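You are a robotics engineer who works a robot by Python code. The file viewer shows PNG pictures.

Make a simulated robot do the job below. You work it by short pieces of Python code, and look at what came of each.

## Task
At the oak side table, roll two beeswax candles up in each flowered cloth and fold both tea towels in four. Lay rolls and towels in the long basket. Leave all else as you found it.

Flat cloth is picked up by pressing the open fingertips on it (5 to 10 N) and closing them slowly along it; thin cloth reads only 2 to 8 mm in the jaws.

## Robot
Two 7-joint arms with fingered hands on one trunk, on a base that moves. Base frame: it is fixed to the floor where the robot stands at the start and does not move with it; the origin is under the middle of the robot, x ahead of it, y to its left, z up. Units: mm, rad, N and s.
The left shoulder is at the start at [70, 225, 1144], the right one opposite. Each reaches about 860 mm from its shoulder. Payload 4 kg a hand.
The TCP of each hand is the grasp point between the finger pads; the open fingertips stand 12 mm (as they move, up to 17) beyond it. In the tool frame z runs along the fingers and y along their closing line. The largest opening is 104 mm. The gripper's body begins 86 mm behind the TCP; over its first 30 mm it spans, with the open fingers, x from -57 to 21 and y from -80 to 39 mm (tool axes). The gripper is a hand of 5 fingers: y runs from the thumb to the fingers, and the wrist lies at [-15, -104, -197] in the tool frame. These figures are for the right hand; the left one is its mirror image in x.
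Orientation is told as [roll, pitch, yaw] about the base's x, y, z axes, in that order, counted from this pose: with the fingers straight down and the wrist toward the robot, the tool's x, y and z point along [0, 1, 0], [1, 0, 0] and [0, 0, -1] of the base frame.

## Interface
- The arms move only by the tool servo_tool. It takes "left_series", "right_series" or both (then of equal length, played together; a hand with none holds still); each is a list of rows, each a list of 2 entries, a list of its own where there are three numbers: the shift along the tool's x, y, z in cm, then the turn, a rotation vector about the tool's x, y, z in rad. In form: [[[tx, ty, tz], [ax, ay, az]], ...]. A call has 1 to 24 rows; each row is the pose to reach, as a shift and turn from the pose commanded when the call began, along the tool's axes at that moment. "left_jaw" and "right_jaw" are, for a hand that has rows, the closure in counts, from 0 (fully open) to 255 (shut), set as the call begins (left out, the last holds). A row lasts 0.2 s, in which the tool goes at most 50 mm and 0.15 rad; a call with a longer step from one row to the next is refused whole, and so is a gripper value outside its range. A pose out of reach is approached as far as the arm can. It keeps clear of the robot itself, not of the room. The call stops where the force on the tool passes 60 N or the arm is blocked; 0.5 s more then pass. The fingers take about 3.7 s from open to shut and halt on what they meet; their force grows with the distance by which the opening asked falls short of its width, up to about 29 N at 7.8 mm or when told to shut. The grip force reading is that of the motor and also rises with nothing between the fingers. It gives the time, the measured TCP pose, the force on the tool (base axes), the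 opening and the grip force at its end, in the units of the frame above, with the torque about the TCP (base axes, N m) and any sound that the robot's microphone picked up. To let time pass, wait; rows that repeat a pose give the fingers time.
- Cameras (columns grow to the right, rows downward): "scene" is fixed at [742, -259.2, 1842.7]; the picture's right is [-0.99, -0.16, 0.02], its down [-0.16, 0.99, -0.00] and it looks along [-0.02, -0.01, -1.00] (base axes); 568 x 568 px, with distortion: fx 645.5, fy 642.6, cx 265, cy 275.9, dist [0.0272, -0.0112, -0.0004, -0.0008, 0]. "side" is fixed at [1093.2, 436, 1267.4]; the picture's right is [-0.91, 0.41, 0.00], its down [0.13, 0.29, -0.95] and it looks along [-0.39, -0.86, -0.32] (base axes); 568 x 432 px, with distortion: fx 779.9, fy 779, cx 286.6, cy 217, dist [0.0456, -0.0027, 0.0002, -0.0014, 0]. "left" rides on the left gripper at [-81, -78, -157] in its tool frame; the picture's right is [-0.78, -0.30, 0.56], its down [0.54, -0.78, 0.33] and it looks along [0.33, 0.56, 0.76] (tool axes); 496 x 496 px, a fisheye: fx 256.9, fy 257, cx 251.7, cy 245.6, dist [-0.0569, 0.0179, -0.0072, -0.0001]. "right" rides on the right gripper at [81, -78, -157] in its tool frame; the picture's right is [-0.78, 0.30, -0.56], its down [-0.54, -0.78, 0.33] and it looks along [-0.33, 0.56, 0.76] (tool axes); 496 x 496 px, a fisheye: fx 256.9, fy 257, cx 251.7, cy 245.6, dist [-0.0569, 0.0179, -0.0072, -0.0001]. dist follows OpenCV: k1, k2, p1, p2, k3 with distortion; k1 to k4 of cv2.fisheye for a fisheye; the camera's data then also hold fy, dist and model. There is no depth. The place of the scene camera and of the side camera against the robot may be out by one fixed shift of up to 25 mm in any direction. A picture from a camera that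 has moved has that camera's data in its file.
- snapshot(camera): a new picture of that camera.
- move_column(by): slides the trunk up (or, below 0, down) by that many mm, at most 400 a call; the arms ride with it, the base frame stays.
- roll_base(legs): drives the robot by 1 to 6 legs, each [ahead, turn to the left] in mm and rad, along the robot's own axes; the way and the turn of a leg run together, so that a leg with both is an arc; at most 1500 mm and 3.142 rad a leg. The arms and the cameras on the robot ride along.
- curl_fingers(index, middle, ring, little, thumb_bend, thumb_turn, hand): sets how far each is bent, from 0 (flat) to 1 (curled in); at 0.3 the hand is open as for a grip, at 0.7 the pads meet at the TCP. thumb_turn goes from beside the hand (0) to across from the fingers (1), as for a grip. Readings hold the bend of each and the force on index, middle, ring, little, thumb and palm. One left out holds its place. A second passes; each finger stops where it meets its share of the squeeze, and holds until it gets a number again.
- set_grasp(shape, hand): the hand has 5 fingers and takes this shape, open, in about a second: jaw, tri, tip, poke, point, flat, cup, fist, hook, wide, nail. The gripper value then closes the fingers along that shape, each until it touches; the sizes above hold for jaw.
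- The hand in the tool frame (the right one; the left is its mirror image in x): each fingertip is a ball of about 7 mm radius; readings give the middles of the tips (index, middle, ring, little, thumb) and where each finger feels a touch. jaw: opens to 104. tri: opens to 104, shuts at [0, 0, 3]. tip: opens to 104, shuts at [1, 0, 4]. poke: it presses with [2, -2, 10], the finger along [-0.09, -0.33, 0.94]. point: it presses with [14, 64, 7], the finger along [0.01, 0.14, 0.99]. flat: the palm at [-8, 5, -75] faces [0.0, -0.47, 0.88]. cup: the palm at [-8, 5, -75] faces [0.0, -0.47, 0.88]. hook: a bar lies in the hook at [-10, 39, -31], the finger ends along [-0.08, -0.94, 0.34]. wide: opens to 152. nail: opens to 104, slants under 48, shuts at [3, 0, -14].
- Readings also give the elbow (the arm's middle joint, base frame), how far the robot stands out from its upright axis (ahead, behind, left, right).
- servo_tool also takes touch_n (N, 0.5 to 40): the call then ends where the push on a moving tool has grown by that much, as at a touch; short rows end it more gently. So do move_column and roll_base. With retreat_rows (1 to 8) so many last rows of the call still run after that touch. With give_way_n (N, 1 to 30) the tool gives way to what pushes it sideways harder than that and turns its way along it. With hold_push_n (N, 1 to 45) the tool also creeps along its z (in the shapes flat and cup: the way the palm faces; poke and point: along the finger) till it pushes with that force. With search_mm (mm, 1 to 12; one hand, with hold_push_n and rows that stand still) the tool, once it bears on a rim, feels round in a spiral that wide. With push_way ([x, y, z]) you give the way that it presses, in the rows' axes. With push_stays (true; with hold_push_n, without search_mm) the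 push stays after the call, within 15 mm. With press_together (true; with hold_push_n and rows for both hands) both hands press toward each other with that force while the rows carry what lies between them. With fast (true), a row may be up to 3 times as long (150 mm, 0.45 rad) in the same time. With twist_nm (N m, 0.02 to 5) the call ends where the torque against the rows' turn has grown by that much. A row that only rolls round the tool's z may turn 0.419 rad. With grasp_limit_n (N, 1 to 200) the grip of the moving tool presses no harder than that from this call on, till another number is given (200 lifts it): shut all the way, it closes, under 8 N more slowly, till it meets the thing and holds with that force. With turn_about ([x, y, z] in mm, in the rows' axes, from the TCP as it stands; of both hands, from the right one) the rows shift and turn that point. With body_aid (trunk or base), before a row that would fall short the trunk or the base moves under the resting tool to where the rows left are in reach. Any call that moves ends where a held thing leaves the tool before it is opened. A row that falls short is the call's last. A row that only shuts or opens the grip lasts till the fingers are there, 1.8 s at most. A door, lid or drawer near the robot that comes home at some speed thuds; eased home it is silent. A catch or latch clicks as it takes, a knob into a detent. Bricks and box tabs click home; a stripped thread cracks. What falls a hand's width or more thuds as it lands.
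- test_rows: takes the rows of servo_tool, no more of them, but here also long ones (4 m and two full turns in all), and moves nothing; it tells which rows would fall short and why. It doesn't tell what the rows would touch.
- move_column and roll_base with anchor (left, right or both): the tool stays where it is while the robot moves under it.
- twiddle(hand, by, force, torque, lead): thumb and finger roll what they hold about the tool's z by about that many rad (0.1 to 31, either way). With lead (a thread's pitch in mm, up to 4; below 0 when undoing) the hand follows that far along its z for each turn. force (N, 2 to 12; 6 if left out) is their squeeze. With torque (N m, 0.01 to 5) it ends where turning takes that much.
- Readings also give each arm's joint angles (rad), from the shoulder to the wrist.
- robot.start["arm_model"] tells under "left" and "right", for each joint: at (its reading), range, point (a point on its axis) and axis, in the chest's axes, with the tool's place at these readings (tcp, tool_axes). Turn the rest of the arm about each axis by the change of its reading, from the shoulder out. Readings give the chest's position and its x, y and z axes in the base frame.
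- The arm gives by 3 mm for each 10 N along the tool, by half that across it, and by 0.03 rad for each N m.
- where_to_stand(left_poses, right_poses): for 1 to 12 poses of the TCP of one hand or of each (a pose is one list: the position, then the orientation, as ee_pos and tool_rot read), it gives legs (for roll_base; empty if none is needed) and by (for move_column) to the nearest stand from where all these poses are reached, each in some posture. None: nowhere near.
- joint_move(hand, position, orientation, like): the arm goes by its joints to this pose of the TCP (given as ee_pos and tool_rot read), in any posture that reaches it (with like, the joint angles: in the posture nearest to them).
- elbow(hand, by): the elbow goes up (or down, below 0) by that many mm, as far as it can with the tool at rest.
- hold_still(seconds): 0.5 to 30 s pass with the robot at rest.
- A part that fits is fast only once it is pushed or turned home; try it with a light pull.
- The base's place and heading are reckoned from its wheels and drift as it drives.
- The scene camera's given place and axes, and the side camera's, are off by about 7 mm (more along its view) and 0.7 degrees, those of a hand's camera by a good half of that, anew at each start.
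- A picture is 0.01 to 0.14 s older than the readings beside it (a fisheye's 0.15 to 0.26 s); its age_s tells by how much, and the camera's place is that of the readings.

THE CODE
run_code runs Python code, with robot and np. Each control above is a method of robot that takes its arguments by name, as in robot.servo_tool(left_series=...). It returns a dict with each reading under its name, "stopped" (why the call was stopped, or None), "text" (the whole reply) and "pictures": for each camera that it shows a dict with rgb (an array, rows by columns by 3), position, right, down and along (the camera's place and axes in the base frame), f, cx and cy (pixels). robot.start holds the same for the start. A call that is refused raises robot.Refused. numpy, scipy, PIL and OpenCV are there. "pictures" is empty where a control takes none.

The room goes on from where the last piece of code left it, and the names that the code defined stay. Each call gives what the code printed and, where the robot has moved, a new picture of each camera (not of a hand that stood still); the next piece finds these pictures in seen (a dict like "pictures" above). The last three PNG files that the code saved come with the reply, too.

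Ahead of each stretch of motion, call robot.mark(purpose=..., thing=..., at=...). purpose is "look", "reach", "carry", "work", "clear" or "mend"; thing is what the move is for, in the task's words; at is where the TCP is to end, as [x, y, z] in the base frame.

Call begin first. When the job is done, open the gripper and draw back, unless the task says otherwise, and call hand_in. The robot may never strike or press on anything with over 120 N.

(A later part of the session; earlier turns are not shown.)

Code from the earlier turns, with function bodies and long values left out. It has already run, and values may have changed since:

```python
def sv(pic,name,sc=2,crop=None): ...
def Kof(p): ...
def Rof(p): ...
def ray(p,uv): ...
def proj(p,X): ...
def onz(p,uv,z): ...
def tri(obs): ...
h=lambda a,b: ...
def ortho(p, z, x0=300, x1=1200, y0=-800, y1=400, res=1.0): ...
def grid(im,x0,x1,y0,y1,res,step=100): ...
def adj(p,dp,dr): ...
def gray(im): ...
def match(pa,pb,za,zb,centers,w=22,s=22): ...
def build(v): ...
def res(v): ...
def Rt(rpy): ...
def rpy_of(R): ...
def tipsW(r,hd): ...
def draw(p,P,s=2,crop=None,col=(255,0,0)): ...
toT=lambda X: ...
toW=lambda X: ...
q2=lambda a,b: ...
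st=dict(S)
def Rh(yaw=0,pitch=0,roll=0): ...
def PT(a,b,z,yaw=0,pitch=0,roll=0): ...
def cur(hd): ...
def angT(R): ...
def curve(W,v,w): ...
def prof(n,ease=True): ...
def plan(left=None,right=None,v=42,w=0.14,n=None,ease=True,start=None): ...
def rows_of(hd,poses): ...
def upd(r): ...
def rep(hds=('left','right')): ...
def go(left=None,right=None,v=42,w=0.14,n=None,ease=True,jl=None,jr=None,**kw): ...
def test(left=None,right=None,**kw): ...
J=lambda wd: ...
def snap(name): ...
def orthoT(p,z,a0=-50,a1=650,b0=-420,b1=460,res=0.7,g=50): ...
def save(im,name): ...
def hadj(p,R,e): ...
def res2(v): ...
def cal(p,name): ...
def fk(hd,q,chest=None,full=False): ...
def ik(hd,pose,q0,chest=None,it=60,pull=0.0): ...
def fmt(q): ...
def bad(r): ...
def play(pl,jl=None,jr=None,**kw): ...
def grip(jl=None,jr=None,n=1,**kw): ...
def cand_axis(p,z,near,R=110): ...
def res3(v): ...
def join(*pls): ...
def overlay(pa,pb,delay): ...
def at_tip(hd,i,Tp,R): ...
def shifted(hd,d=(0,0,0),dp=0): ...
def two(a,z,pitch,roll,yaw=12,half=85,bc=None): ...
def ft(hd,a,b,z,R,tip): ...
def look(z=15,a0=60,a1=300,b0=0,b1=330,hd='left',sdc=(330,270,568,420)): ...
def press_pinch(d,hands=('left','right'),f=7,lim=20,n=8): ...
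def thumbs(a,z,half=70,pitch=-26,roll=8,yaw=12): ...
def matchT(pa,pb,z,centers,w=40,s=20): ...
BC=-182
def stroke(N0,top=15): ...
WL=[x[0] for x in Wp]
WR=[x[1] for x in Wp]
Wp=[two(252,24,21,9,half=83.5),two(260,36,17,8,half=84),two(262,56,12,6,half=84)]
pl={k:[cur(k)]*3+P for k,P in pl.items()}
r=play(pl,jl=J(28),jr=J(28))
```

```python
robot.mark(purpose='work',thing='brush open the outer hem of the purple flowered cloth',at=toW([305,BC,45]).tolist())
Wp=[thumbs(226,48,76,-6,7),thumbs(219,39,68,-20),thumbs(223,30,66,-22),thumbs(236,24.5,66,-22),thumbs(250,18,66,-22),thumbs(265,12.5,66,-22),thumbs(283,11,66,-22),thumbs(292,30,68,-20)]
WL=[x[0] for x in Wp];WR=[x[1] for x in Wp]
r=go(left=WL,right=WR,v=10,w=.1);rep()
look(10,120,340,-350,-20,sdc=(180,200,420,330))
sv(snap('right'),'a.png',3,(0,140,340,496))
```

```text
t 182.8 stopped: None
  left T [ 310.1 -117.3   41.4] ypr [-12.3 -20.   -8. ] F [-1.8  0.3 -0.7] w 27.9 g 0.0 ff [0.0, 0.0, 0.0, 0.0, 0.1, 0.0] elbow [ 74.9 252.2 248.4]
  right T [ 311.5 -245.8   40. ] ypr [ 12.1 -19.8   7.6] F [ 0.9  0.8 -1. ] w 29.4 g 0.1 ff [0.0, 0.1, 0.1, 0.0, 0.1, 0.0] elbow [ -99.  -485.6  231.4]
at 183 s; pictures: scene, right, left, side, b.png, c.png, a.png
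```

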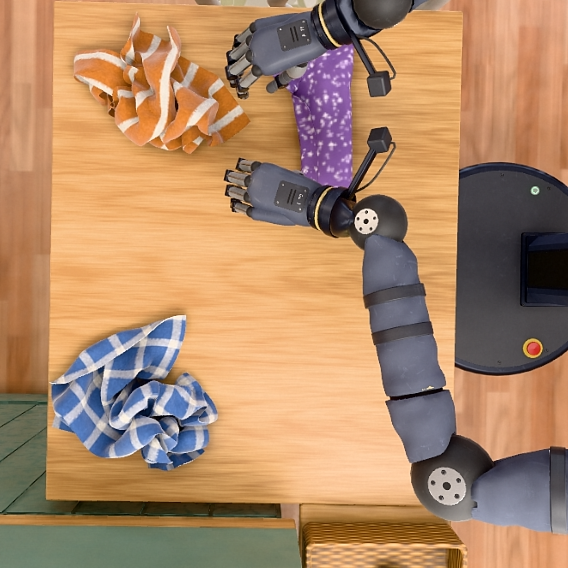

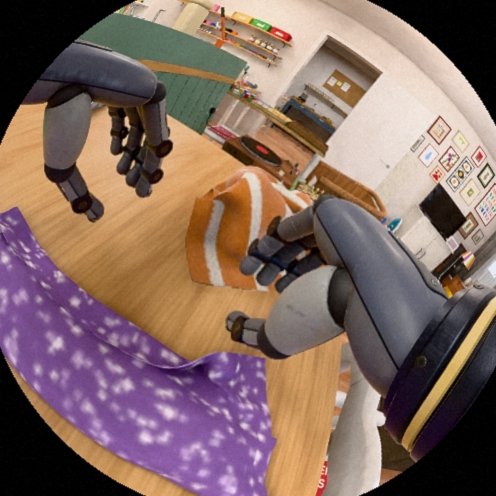

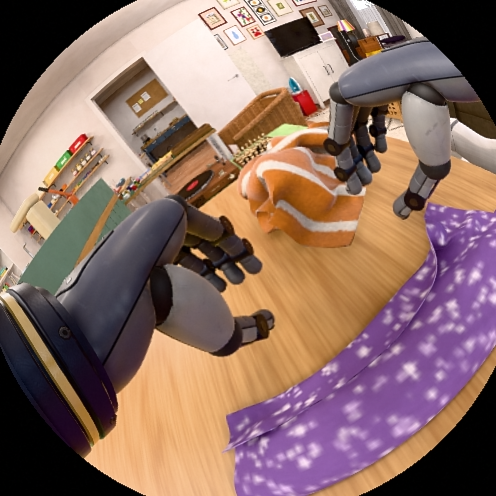

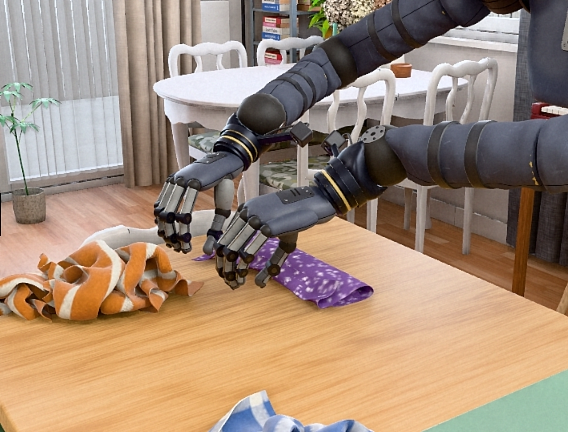

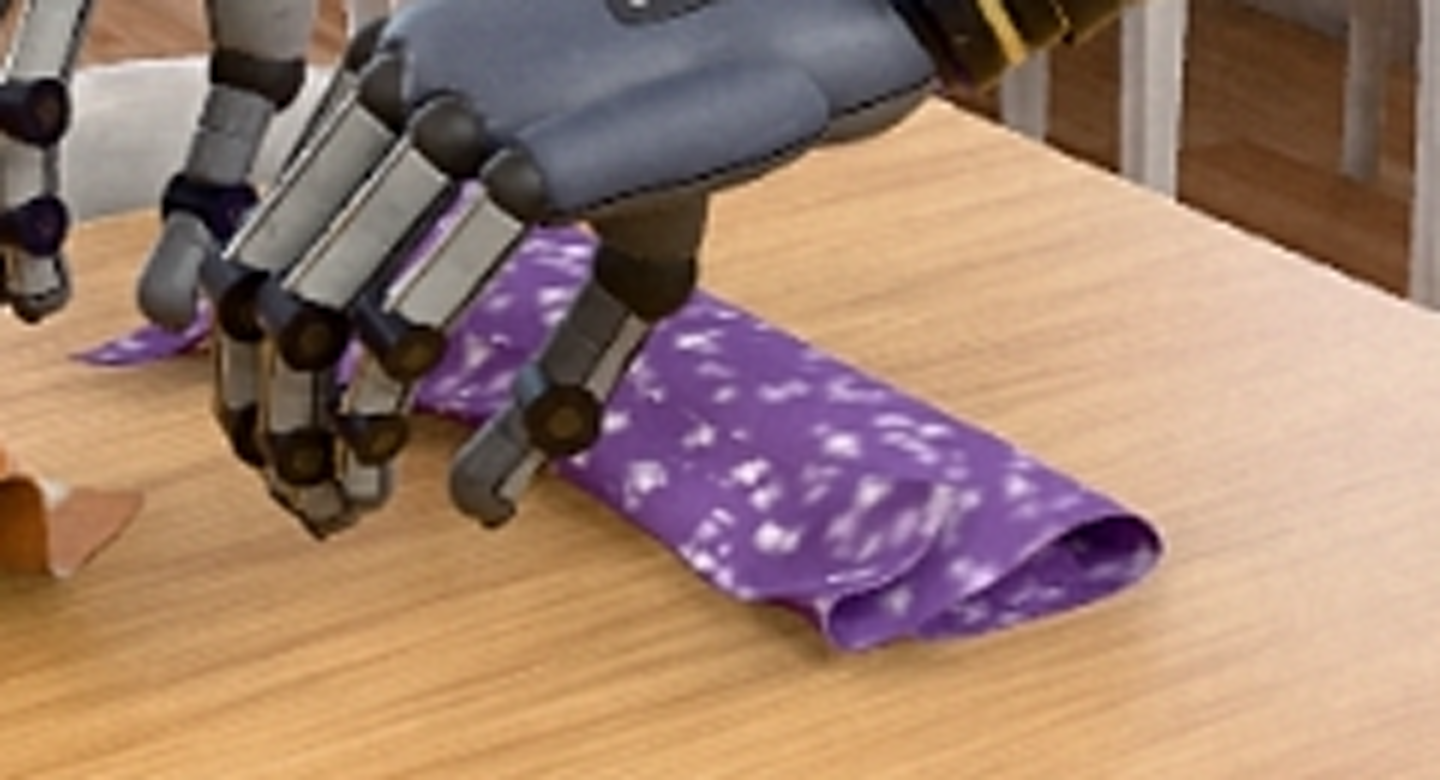

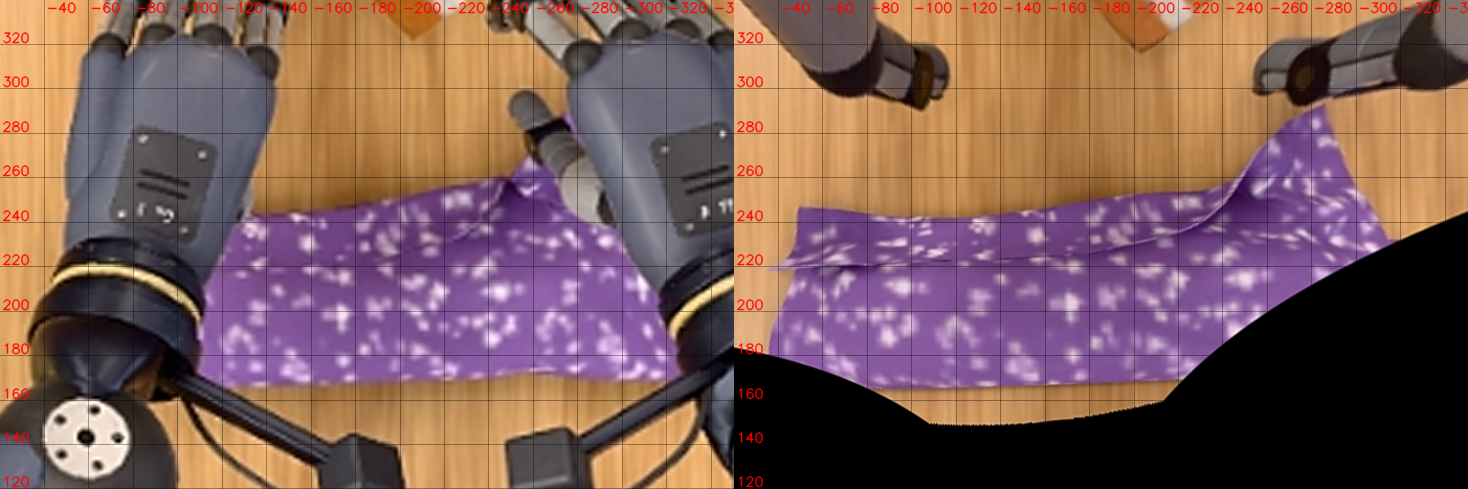

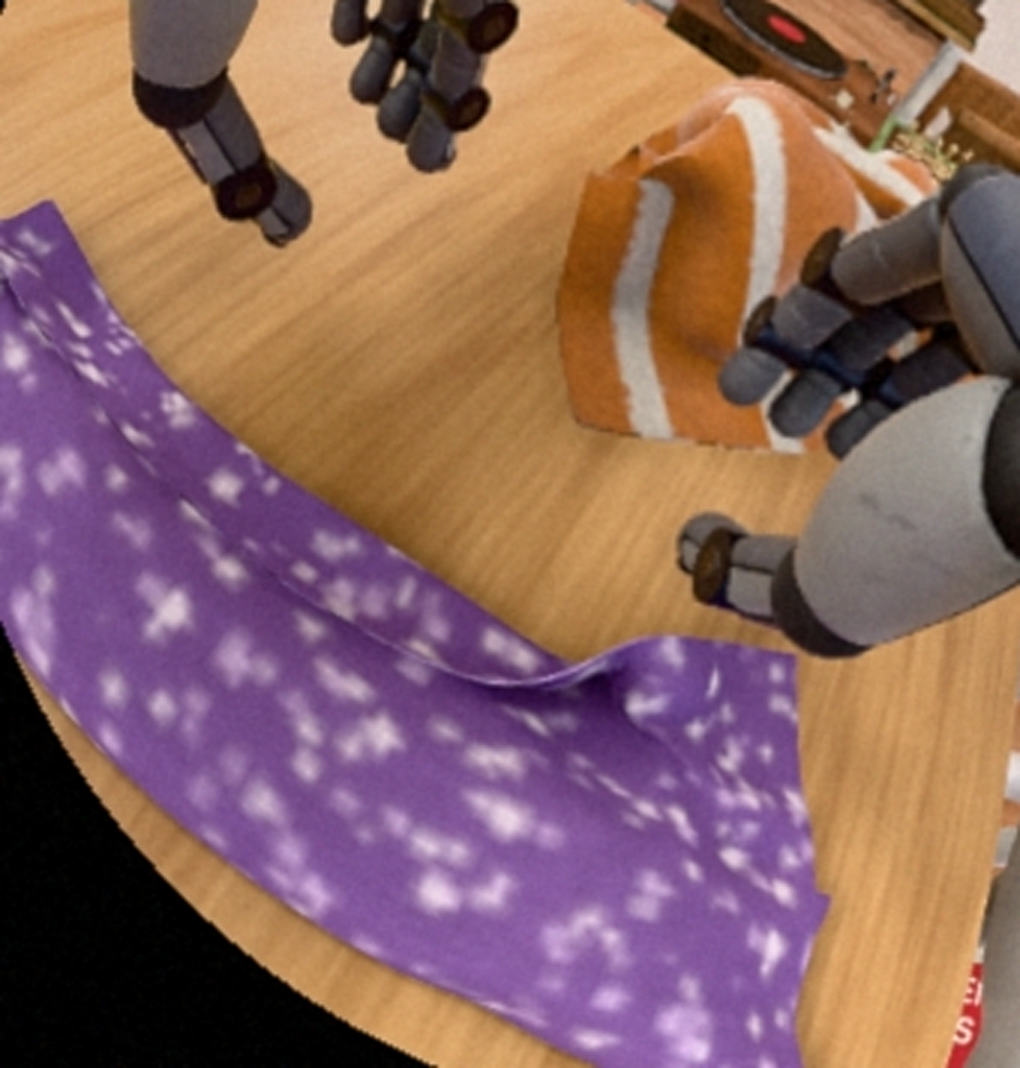

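```python
BC=-158
tb=lambda a,z:thumbs(a,z,58,-22,12)
Wp=[tb(255,42),tb(220,39),tb(221,28),tb(231,20),tb(244,13),tb(260,10.5),tb(282,10.5),tb(288,32)]
WL=[x[0] for x in Wp];WR=[x[1] for x in Wp]
r=go(left=WL,right=WR,v=11,w=.1);rep()
look(10,120,340,-350,-20,sdc=(180,200,420,330))
sv(snap('right'),'a.png',3,(0,140,340,496))
```

```text
t 187.1 stopped: None
  left T [ 305.6 -103.6   43.8] ypr [-12.  -21.7 -11.8] F [-0.7 -1.3 -0.5] w 27.9 g 0.1 ff [0.1, 0.0, 0.1, 0.0, 0.0, 0.0] elbow [ 71.  278.1 246.4]
  right T [ 306.5 -212.7   44.5] ypr [ 11.9 -21.8  12.4] F [ 0.7 -0.5 -1.3] w 29.4 g 0.1 ff [0.0, 0.0, 0.1, 0.0, 0.0, 0.1] elbow [ -96.2 -481.   224.4]
at 187 s; pictures: scene, right, left, side, b.png, c.png, a.png
```

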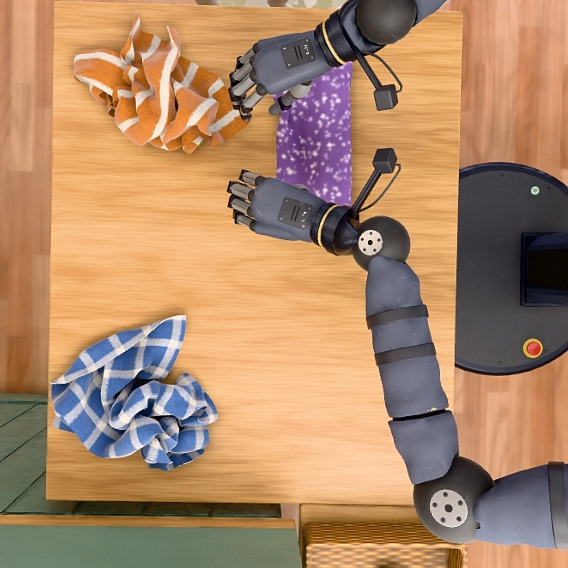

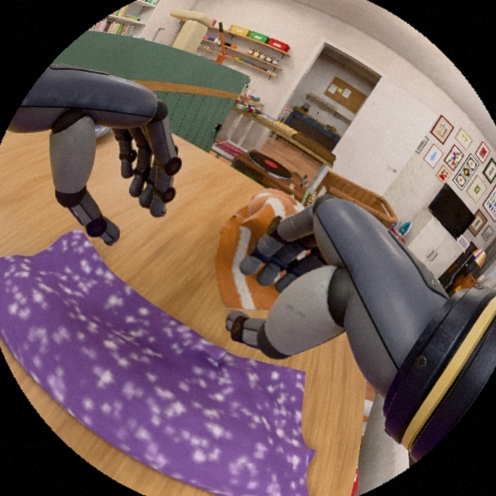

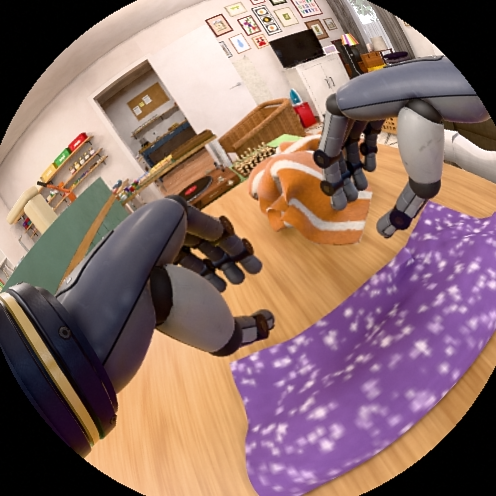

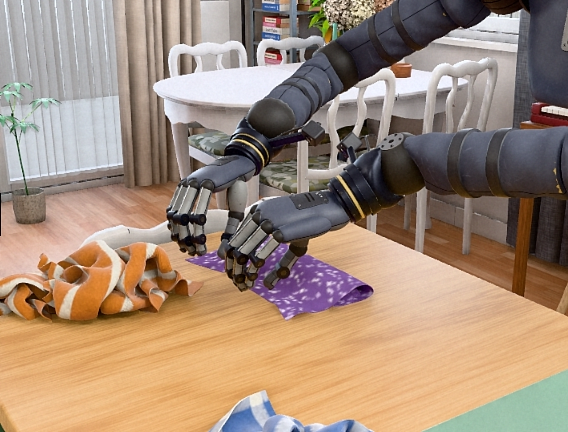

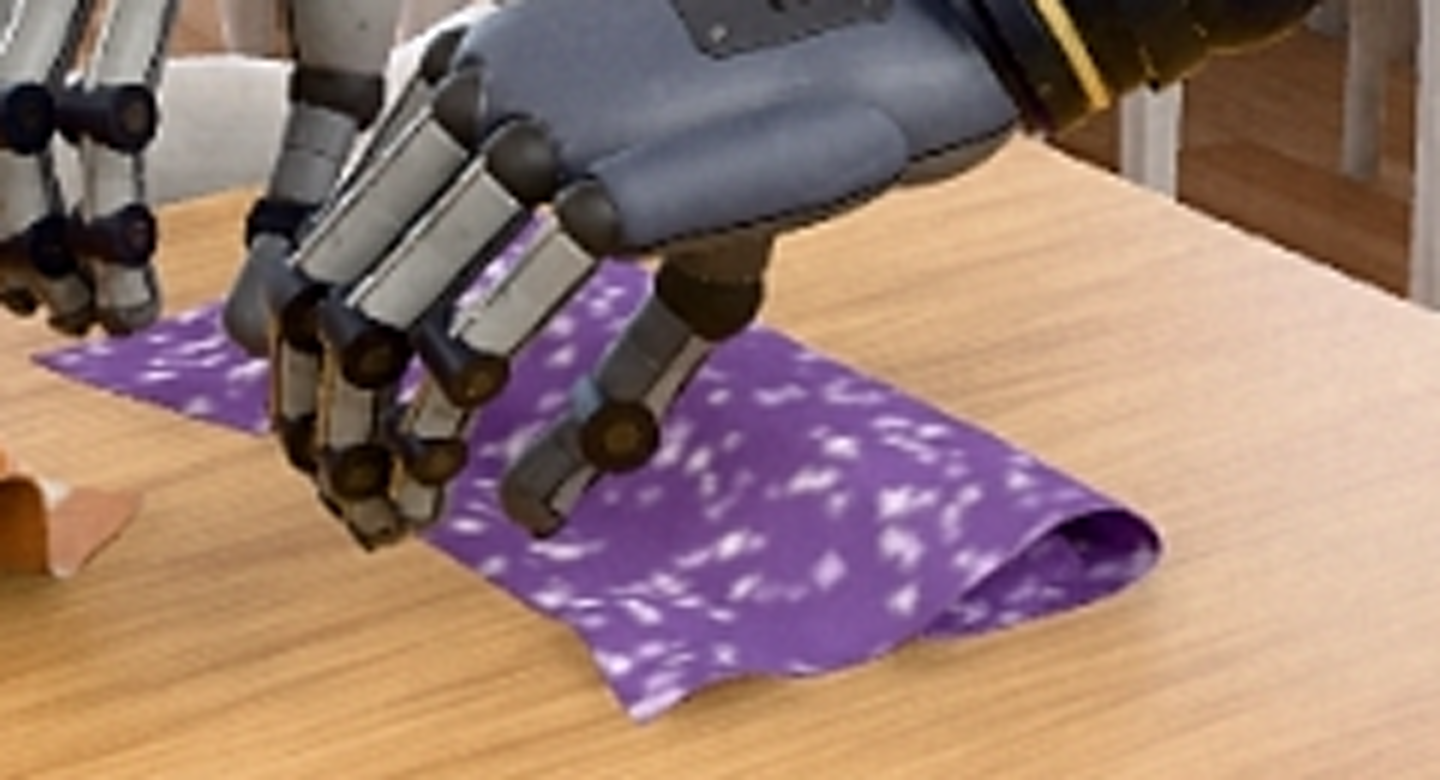

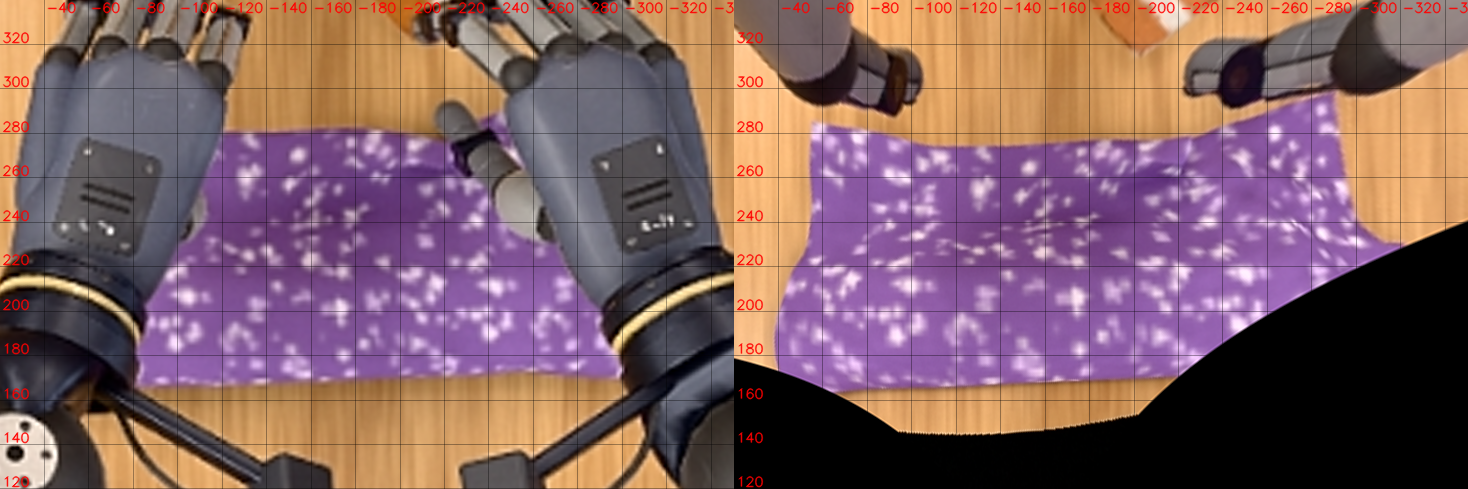

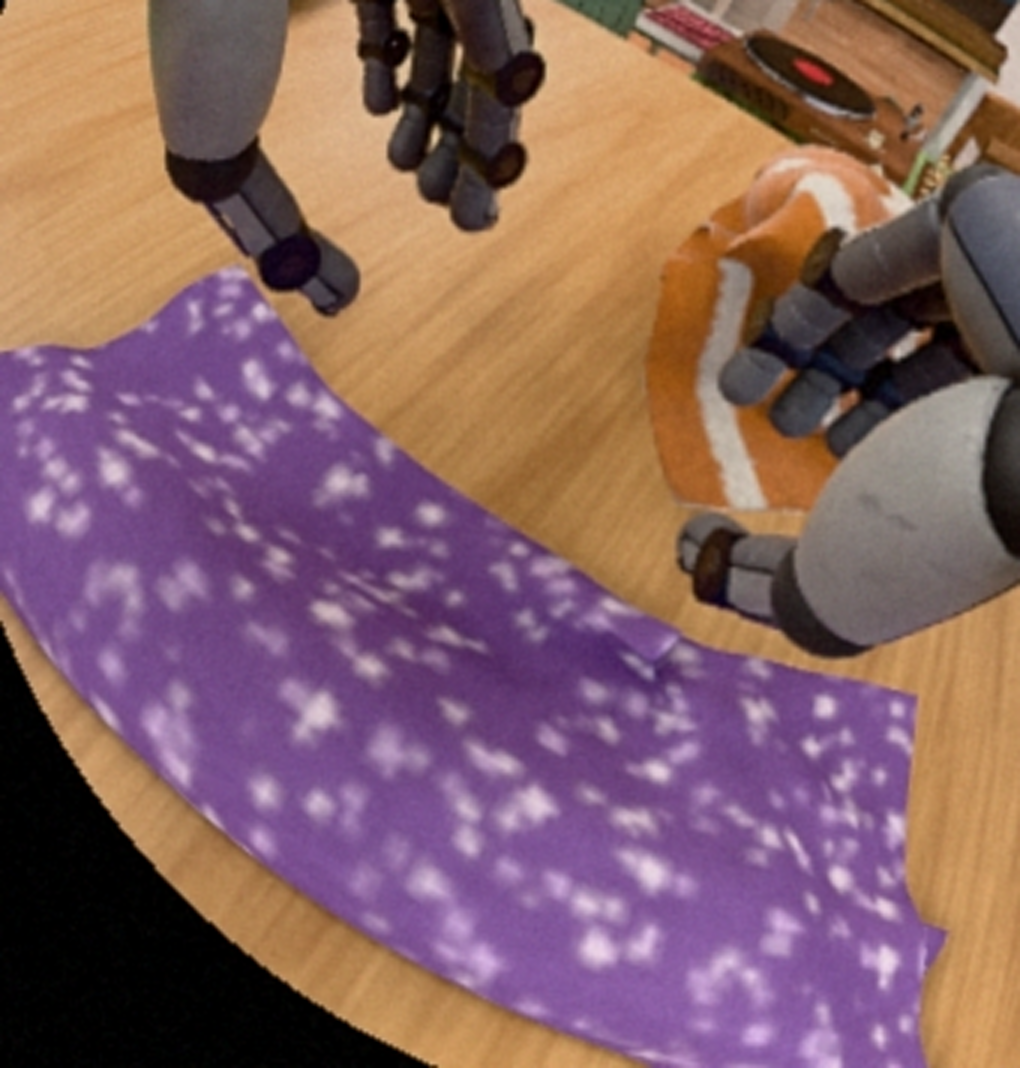

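```python
import inspect
p=snap('scene')
sv(p,'scene_now.png',2)
p2=snap('side')
sv(p2,'side_now.png',2)
rep(['left','right'])
```

```text
<lambda> (wd)
t 187.1 stopped: None
  left T [ 305.6 -103.6   43.8] ypr [-12.  -21.7 -11.8] F [-0.7 -1.3 -0.5] w 27.9 g 0.1 ff [0.1, 0.0, 0.1, 0.0, 0.0, 0.0] elbow [ 71.  278.1 246.4]
  right T [ 306.5 -212.7   44.5] ypr [ 11.9 -21.8  12.4] F [ 0.7 -0.5 -1.3] w 29.4 g 0.1 ff [0.0, 0.0, 0.1, 0.0, 0.0, 0.1] elbow [ -96.2 -481.   224.4]
at 187 s; pictures: scene_now.png, side_now.png
```

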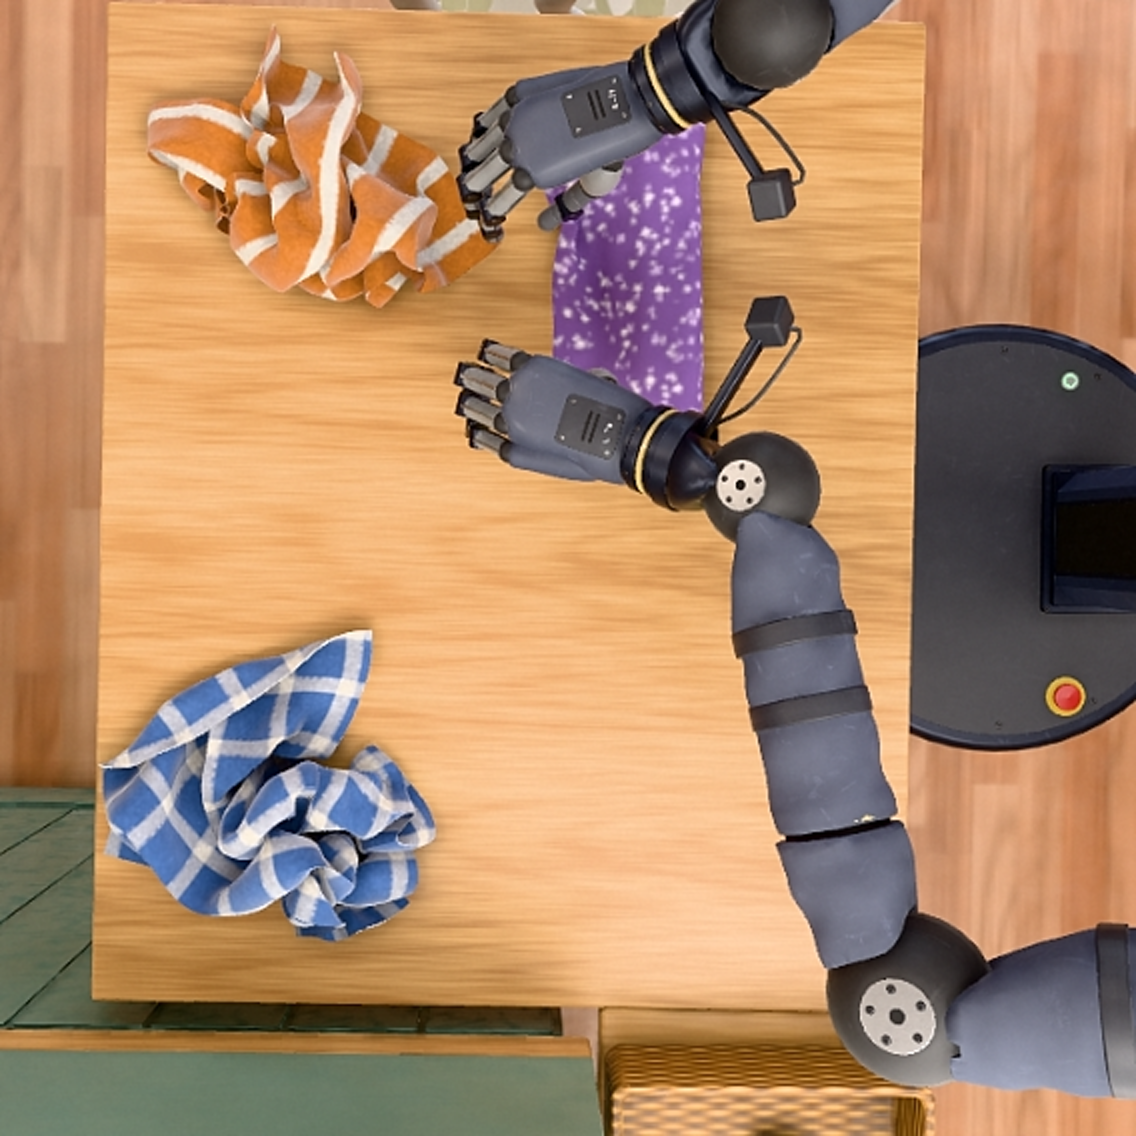

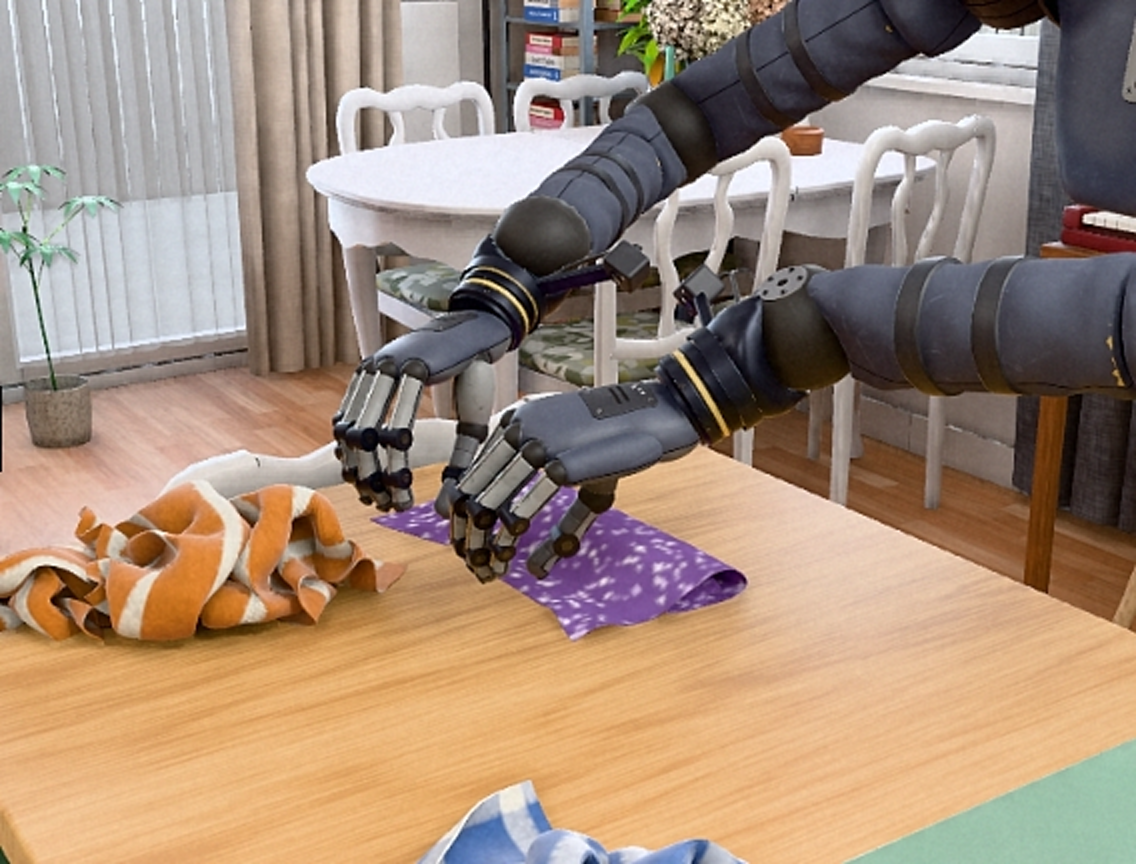

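```python
im=orthoT(p,20,280,630,-390,-110,0.35,50); save(im,'o_or.png')
im=orthoT(p,20,320,640,70,370,0.35,50); save(im,'o_bl.png')
pr=snap('right'); sv(pr,'r.png',2)
```

```text
at 187 s; pictures: o_or.png, o_bl.png, r.png
```

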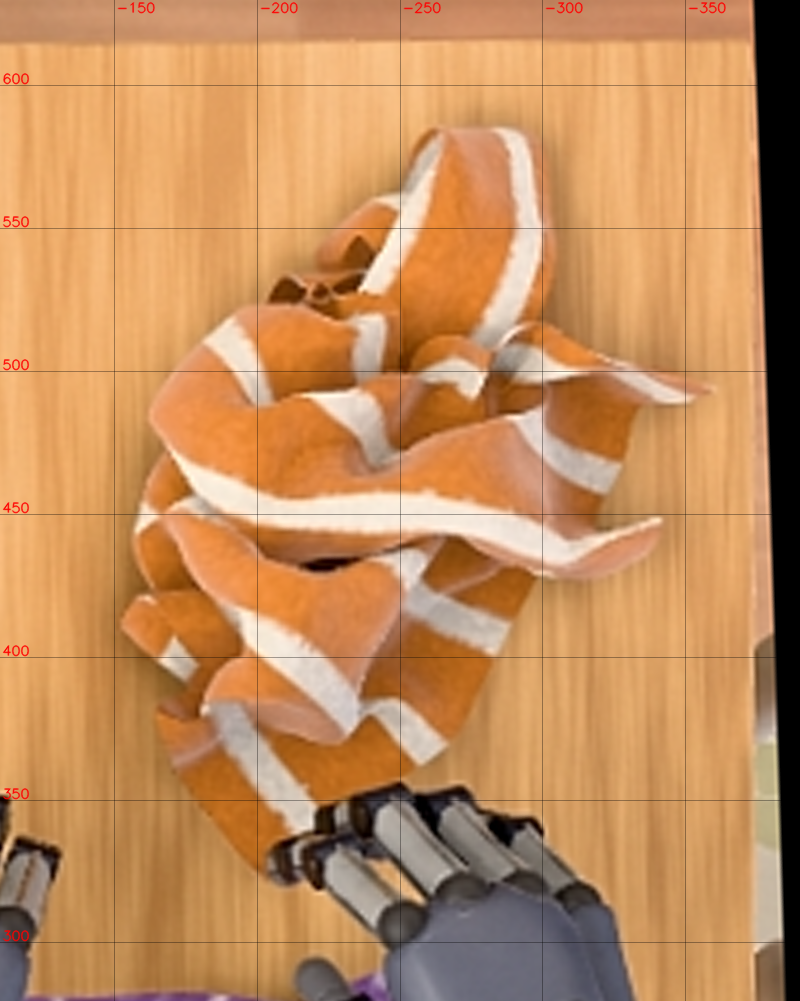

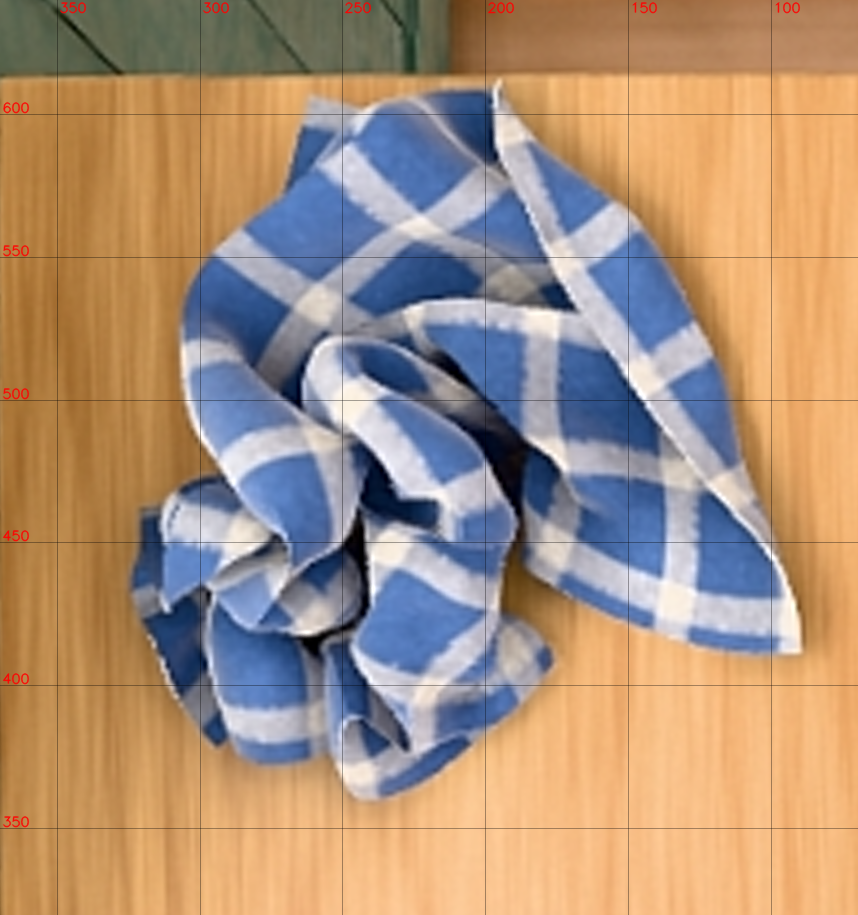

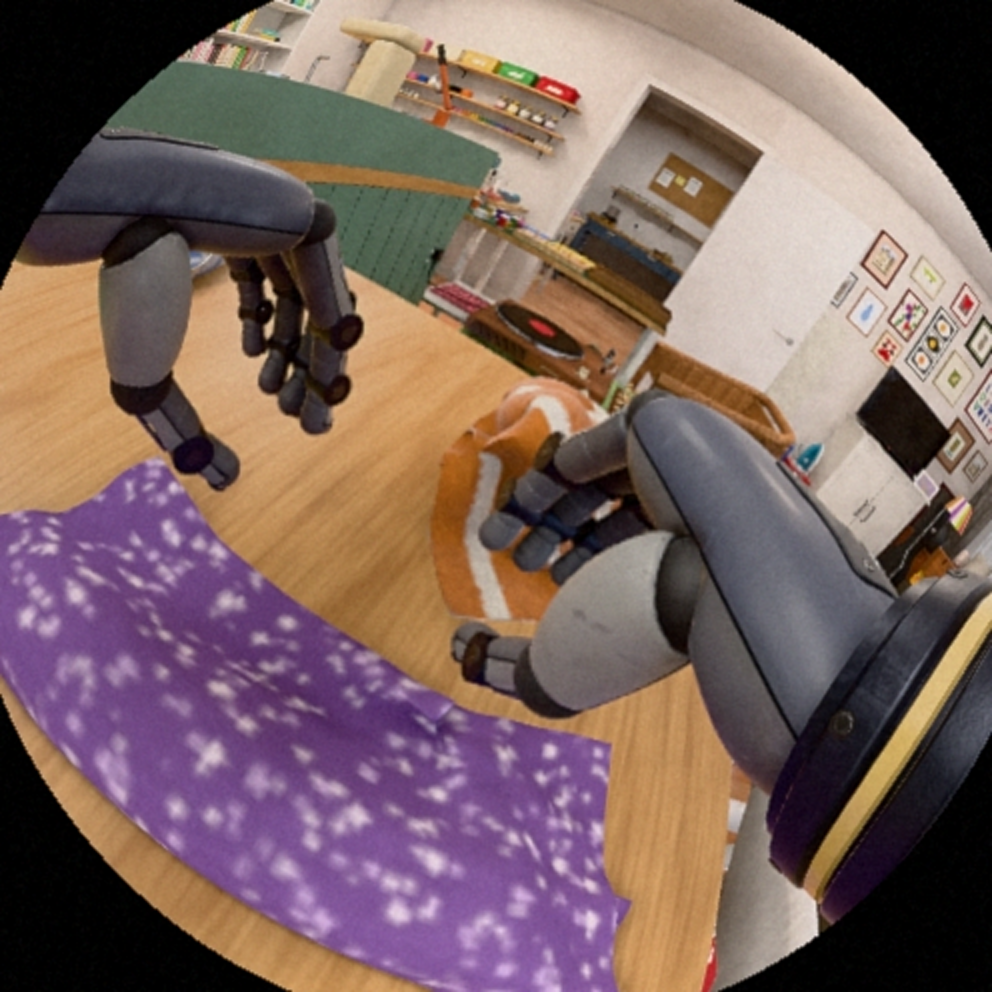

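```python
pr_=plan(right=[PT(315,-260,95,12,-15,8),PT(345,-385,120,10,-10,0)])
pl_=plan(left=[PT(270,-120,80,-6,-14,-6),PT(205,-178,62,1,-2,0),PT(197,-182,45,1,0,0)],v=30)
print(type(pr_), pr_.keys() if isinstance(pr_,dict) else len(pr_))
pp=overlay(pr_,pl_,2)
print({k:len(v) for k,v in pp.items()} if isinstance(pp,dict) else len(pp))
print(test(right=[PT(315,-260,95,12,-15,8),PT(345,-385,120,10,-10,0)]))
print(test(left=[PT(270,-120,80,-6,-14,-6),PT(205,-178,62,1,-2,0),PT(197,-182,15,1,0,0),PT(197,-170,100,1,0,0),PT(130,100,160,0,5,0),PT(100,400,160,0,15,0),PT(95,607,150,0,18,0),PT(95,607,60,0,18,0),PT(155,607,22,0,-5,0)]))
print(st.keys())
```

```text
<class 'dict'> dict_keys(['right'])
{'right': 9, 'left': 9}
7 rows: every row is in reach
right fingertips at the last pose, as now bent (base frame): [[861.0, -648.0, 980.0], [867.0, -664.0, 980.0], [873.0, -679.0, 984.0], [878.0, -694.0, 996.0], [823.0, -668.0, 973.0]]
None
33 rows: every row is in reach
left fingertips at the last pose, as now bent (base frame): [[520.0, 286.0, 876.0], [518.0, 303.0, 876.0], [514.0, 318.0, 880.0], [513.0, 333.0, 892.0], [477.0, 285.0, 873.0]]
None
dict_keys(['stopped', 'text', 'time', 'left_ee_pos', 'left_tool_rot', 'left_contact_force', 'left_torque', 'left_gripper_width', 'left_gripper_force', 'left_shape', 'left_bend', 'left_finger forces', 'left_fingertips', 'left_joint angles', 'left_elbow', 'right_ee_pos', 'right_tool_rot', 'right_contact_force', 'right_torque', 'right_gripper_width', 'right_gripper_force', 'right_shape', 'right_bend', 'right_finger forces', 'right_fingertips', 'right_joint angles', 'right_elbow', 'trunk travel left (down, up)', 'robot x, y, heading', 'stands out', 'chest position', 'chest axes', 'pictures', 'arm_model', "left joints allow a turn about the tool's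 z of", "right joints allow a turn about the tool's z of", 'right hand out of reach, approached as far as the arm can', 'left_mean force', 'right_mean force', 'left_touch', 'right_touch', 'stopped in row 3 (right hand)', 'stopped in row 8 (left hand)', 'the left forearm leant on something, up to 17 N', 'the left forearm leant on something, up to 26 N', 'the left forearm leant on something, up to 24 N', 'left hand out of reach, approached as far as the arm can'])
at 187 s; pictures: scene, side
```

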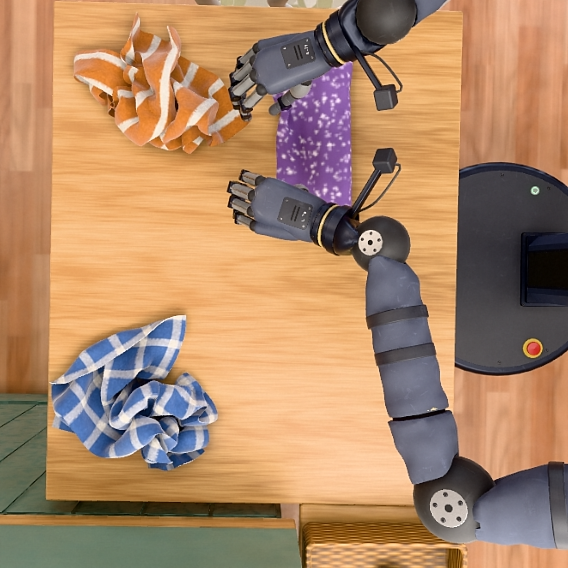

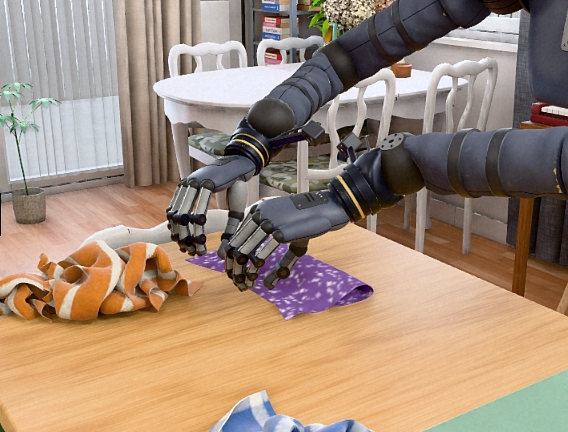

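```python
import dis
LOG=[]
STD={'stopped','text','time','pictures','arm_model','trunk travel left (down, up)','robot x, y, heading','stands out','chest position','chest axes'}
for k in list(st):
    if 'leant' in k or 'stopped in' in k or 'out of reach' in k: del st[k]
def upd(r):
    LOG.append(r['text'])
    for k,v in r.items():
        if k in STD or k.startswith('left_') or k.startswith('right_') or 'joints allow' in k:
            if k!='pictures': st[k]=v
        else:
            print('  !!',k,':',v)
    return r
robot.mark(purpose='reach',thing='purple flowered roll',at=toW([197,-182,45]).tolist())
r=play(pp,jl=J(80)); rep()
look(20,120,330,-340,-20,'left')
```

```text
t 190.1 stopped: None
  left T [ 198.1 -181.1   45.2] ypr [ 1.2 -0.4 -0.2] F [-0.6 -0.7  0.1] w 79.6 g 0.1 ff [0.0, 0.0, 0.0, 0.0, 0.1, 0.0] elbow [ 65.4 142.3 252.4]
  right T [ 344.8 -384.8  120.3] ypr [ 10.1 -10.1   0.1] F [0.2 1.7 0.8] w 29.4 g 0.0 ff [0.1, 0.0, 0.1, 0.0, 0.0, 0.0] elbow [ -86.  -512.   304.4]
at 190 s; pictures: scene, right, left, side, b.png, c.png
```

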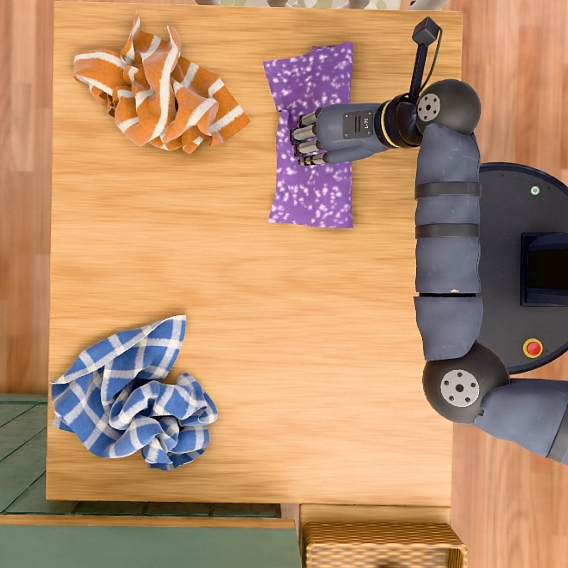

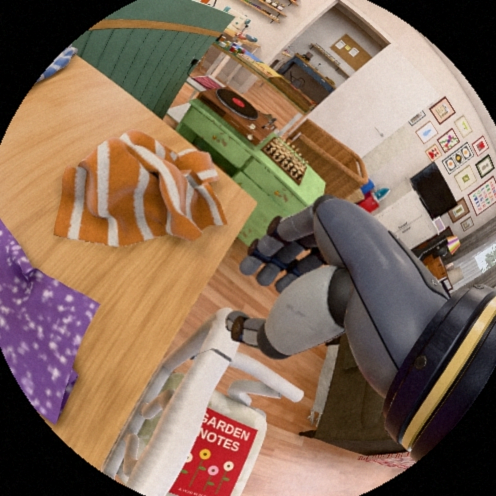

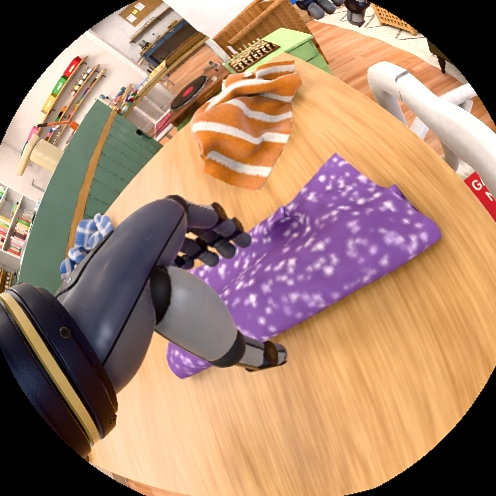

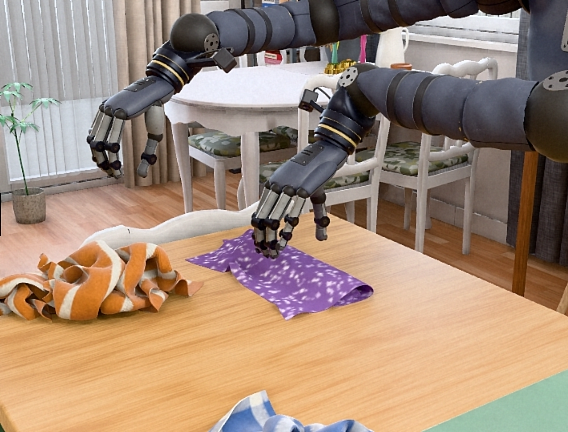

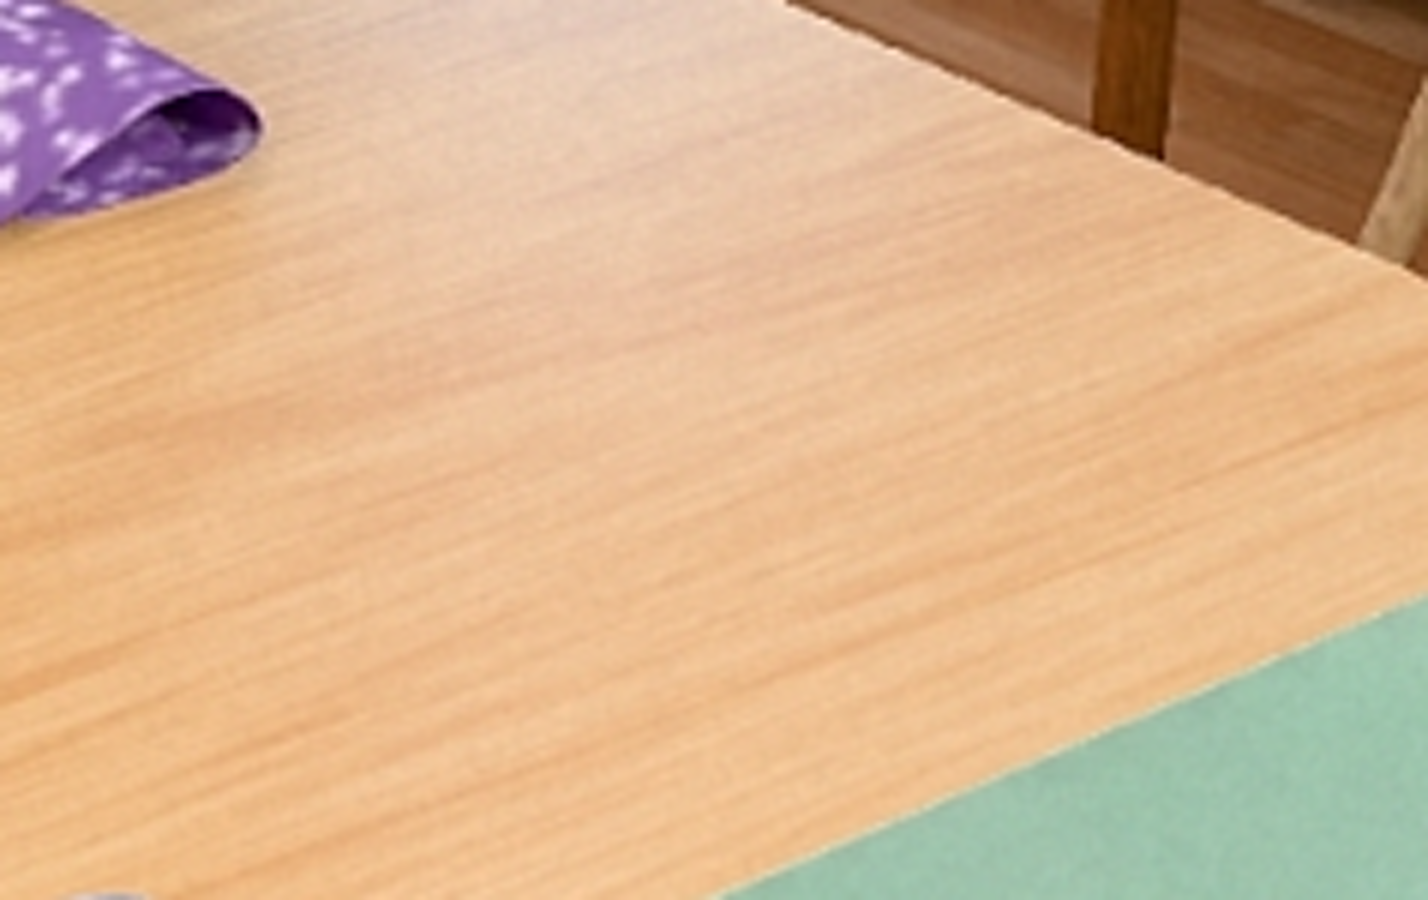

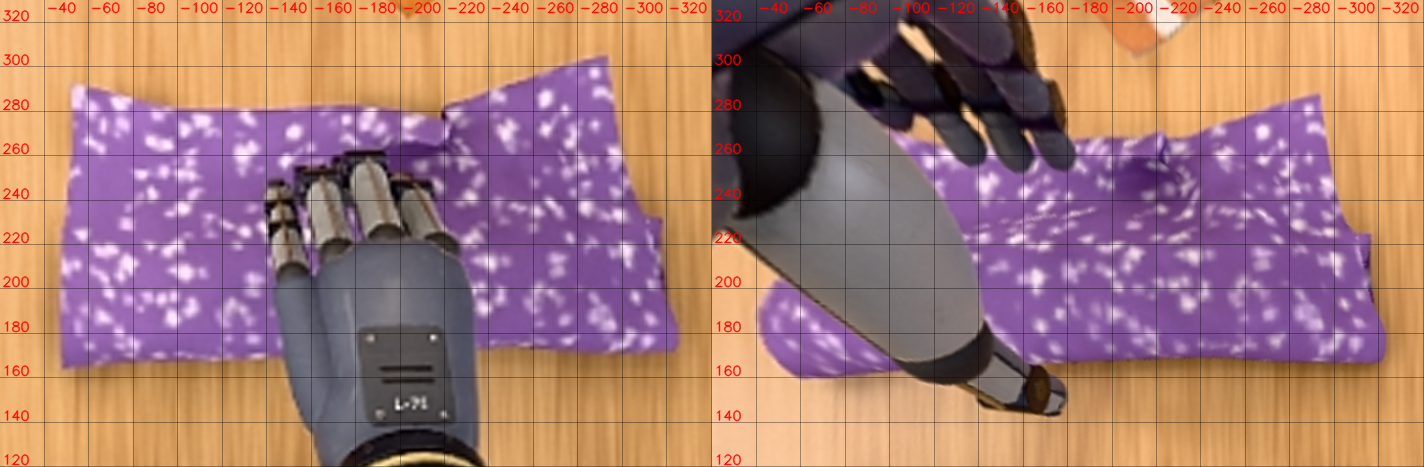

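```python
robot.mark(purpose='reach',thing='purple flowered roll',at=toW([196,-182,15]).tolist())
r=go(left=[PT(196,-182,15,1,0,0)],v=12); rep(['left'])
r=grip(jl=J(30),grasp_limit_n=10); rep(['left'])
if st['left_gripper_force']<3:
    r=grip(jl=J(30),grasp_limit_n=10); rep(['left'])
look(20,120,330,-340,-20,'left',(200,220,420,340))
```

```text
t 191.1 stopped: None
  left T [ 195.5 -182.7   14.9] ypr [ 0.7  0.2 -0.1] F [-0.3 -2.9 -0.8] w 79.6 g 0.0 ff [0.1, 0.0, 0.1, 0.1, 0.0, 0.1] elbow [ 59.8 139.1 242.4]
t 192.5 stopped: None
  left T [ 195.8 -182.5   14.9] ypr [ 0.7  0.2 -0.1] F [-0.3 -2.8 -1. ] w 39.2 g 9.8 ff [0.0, 0.0, 0.0, 0.0, 0.7, 0.0] elbow [ 59.8 139.1 242.4]
  ! left_touch: [-, -, -, -, [-1.8, -25.0, 3.6]]
at 193 s; pictures: scene, left, side, b.png, c.png
```

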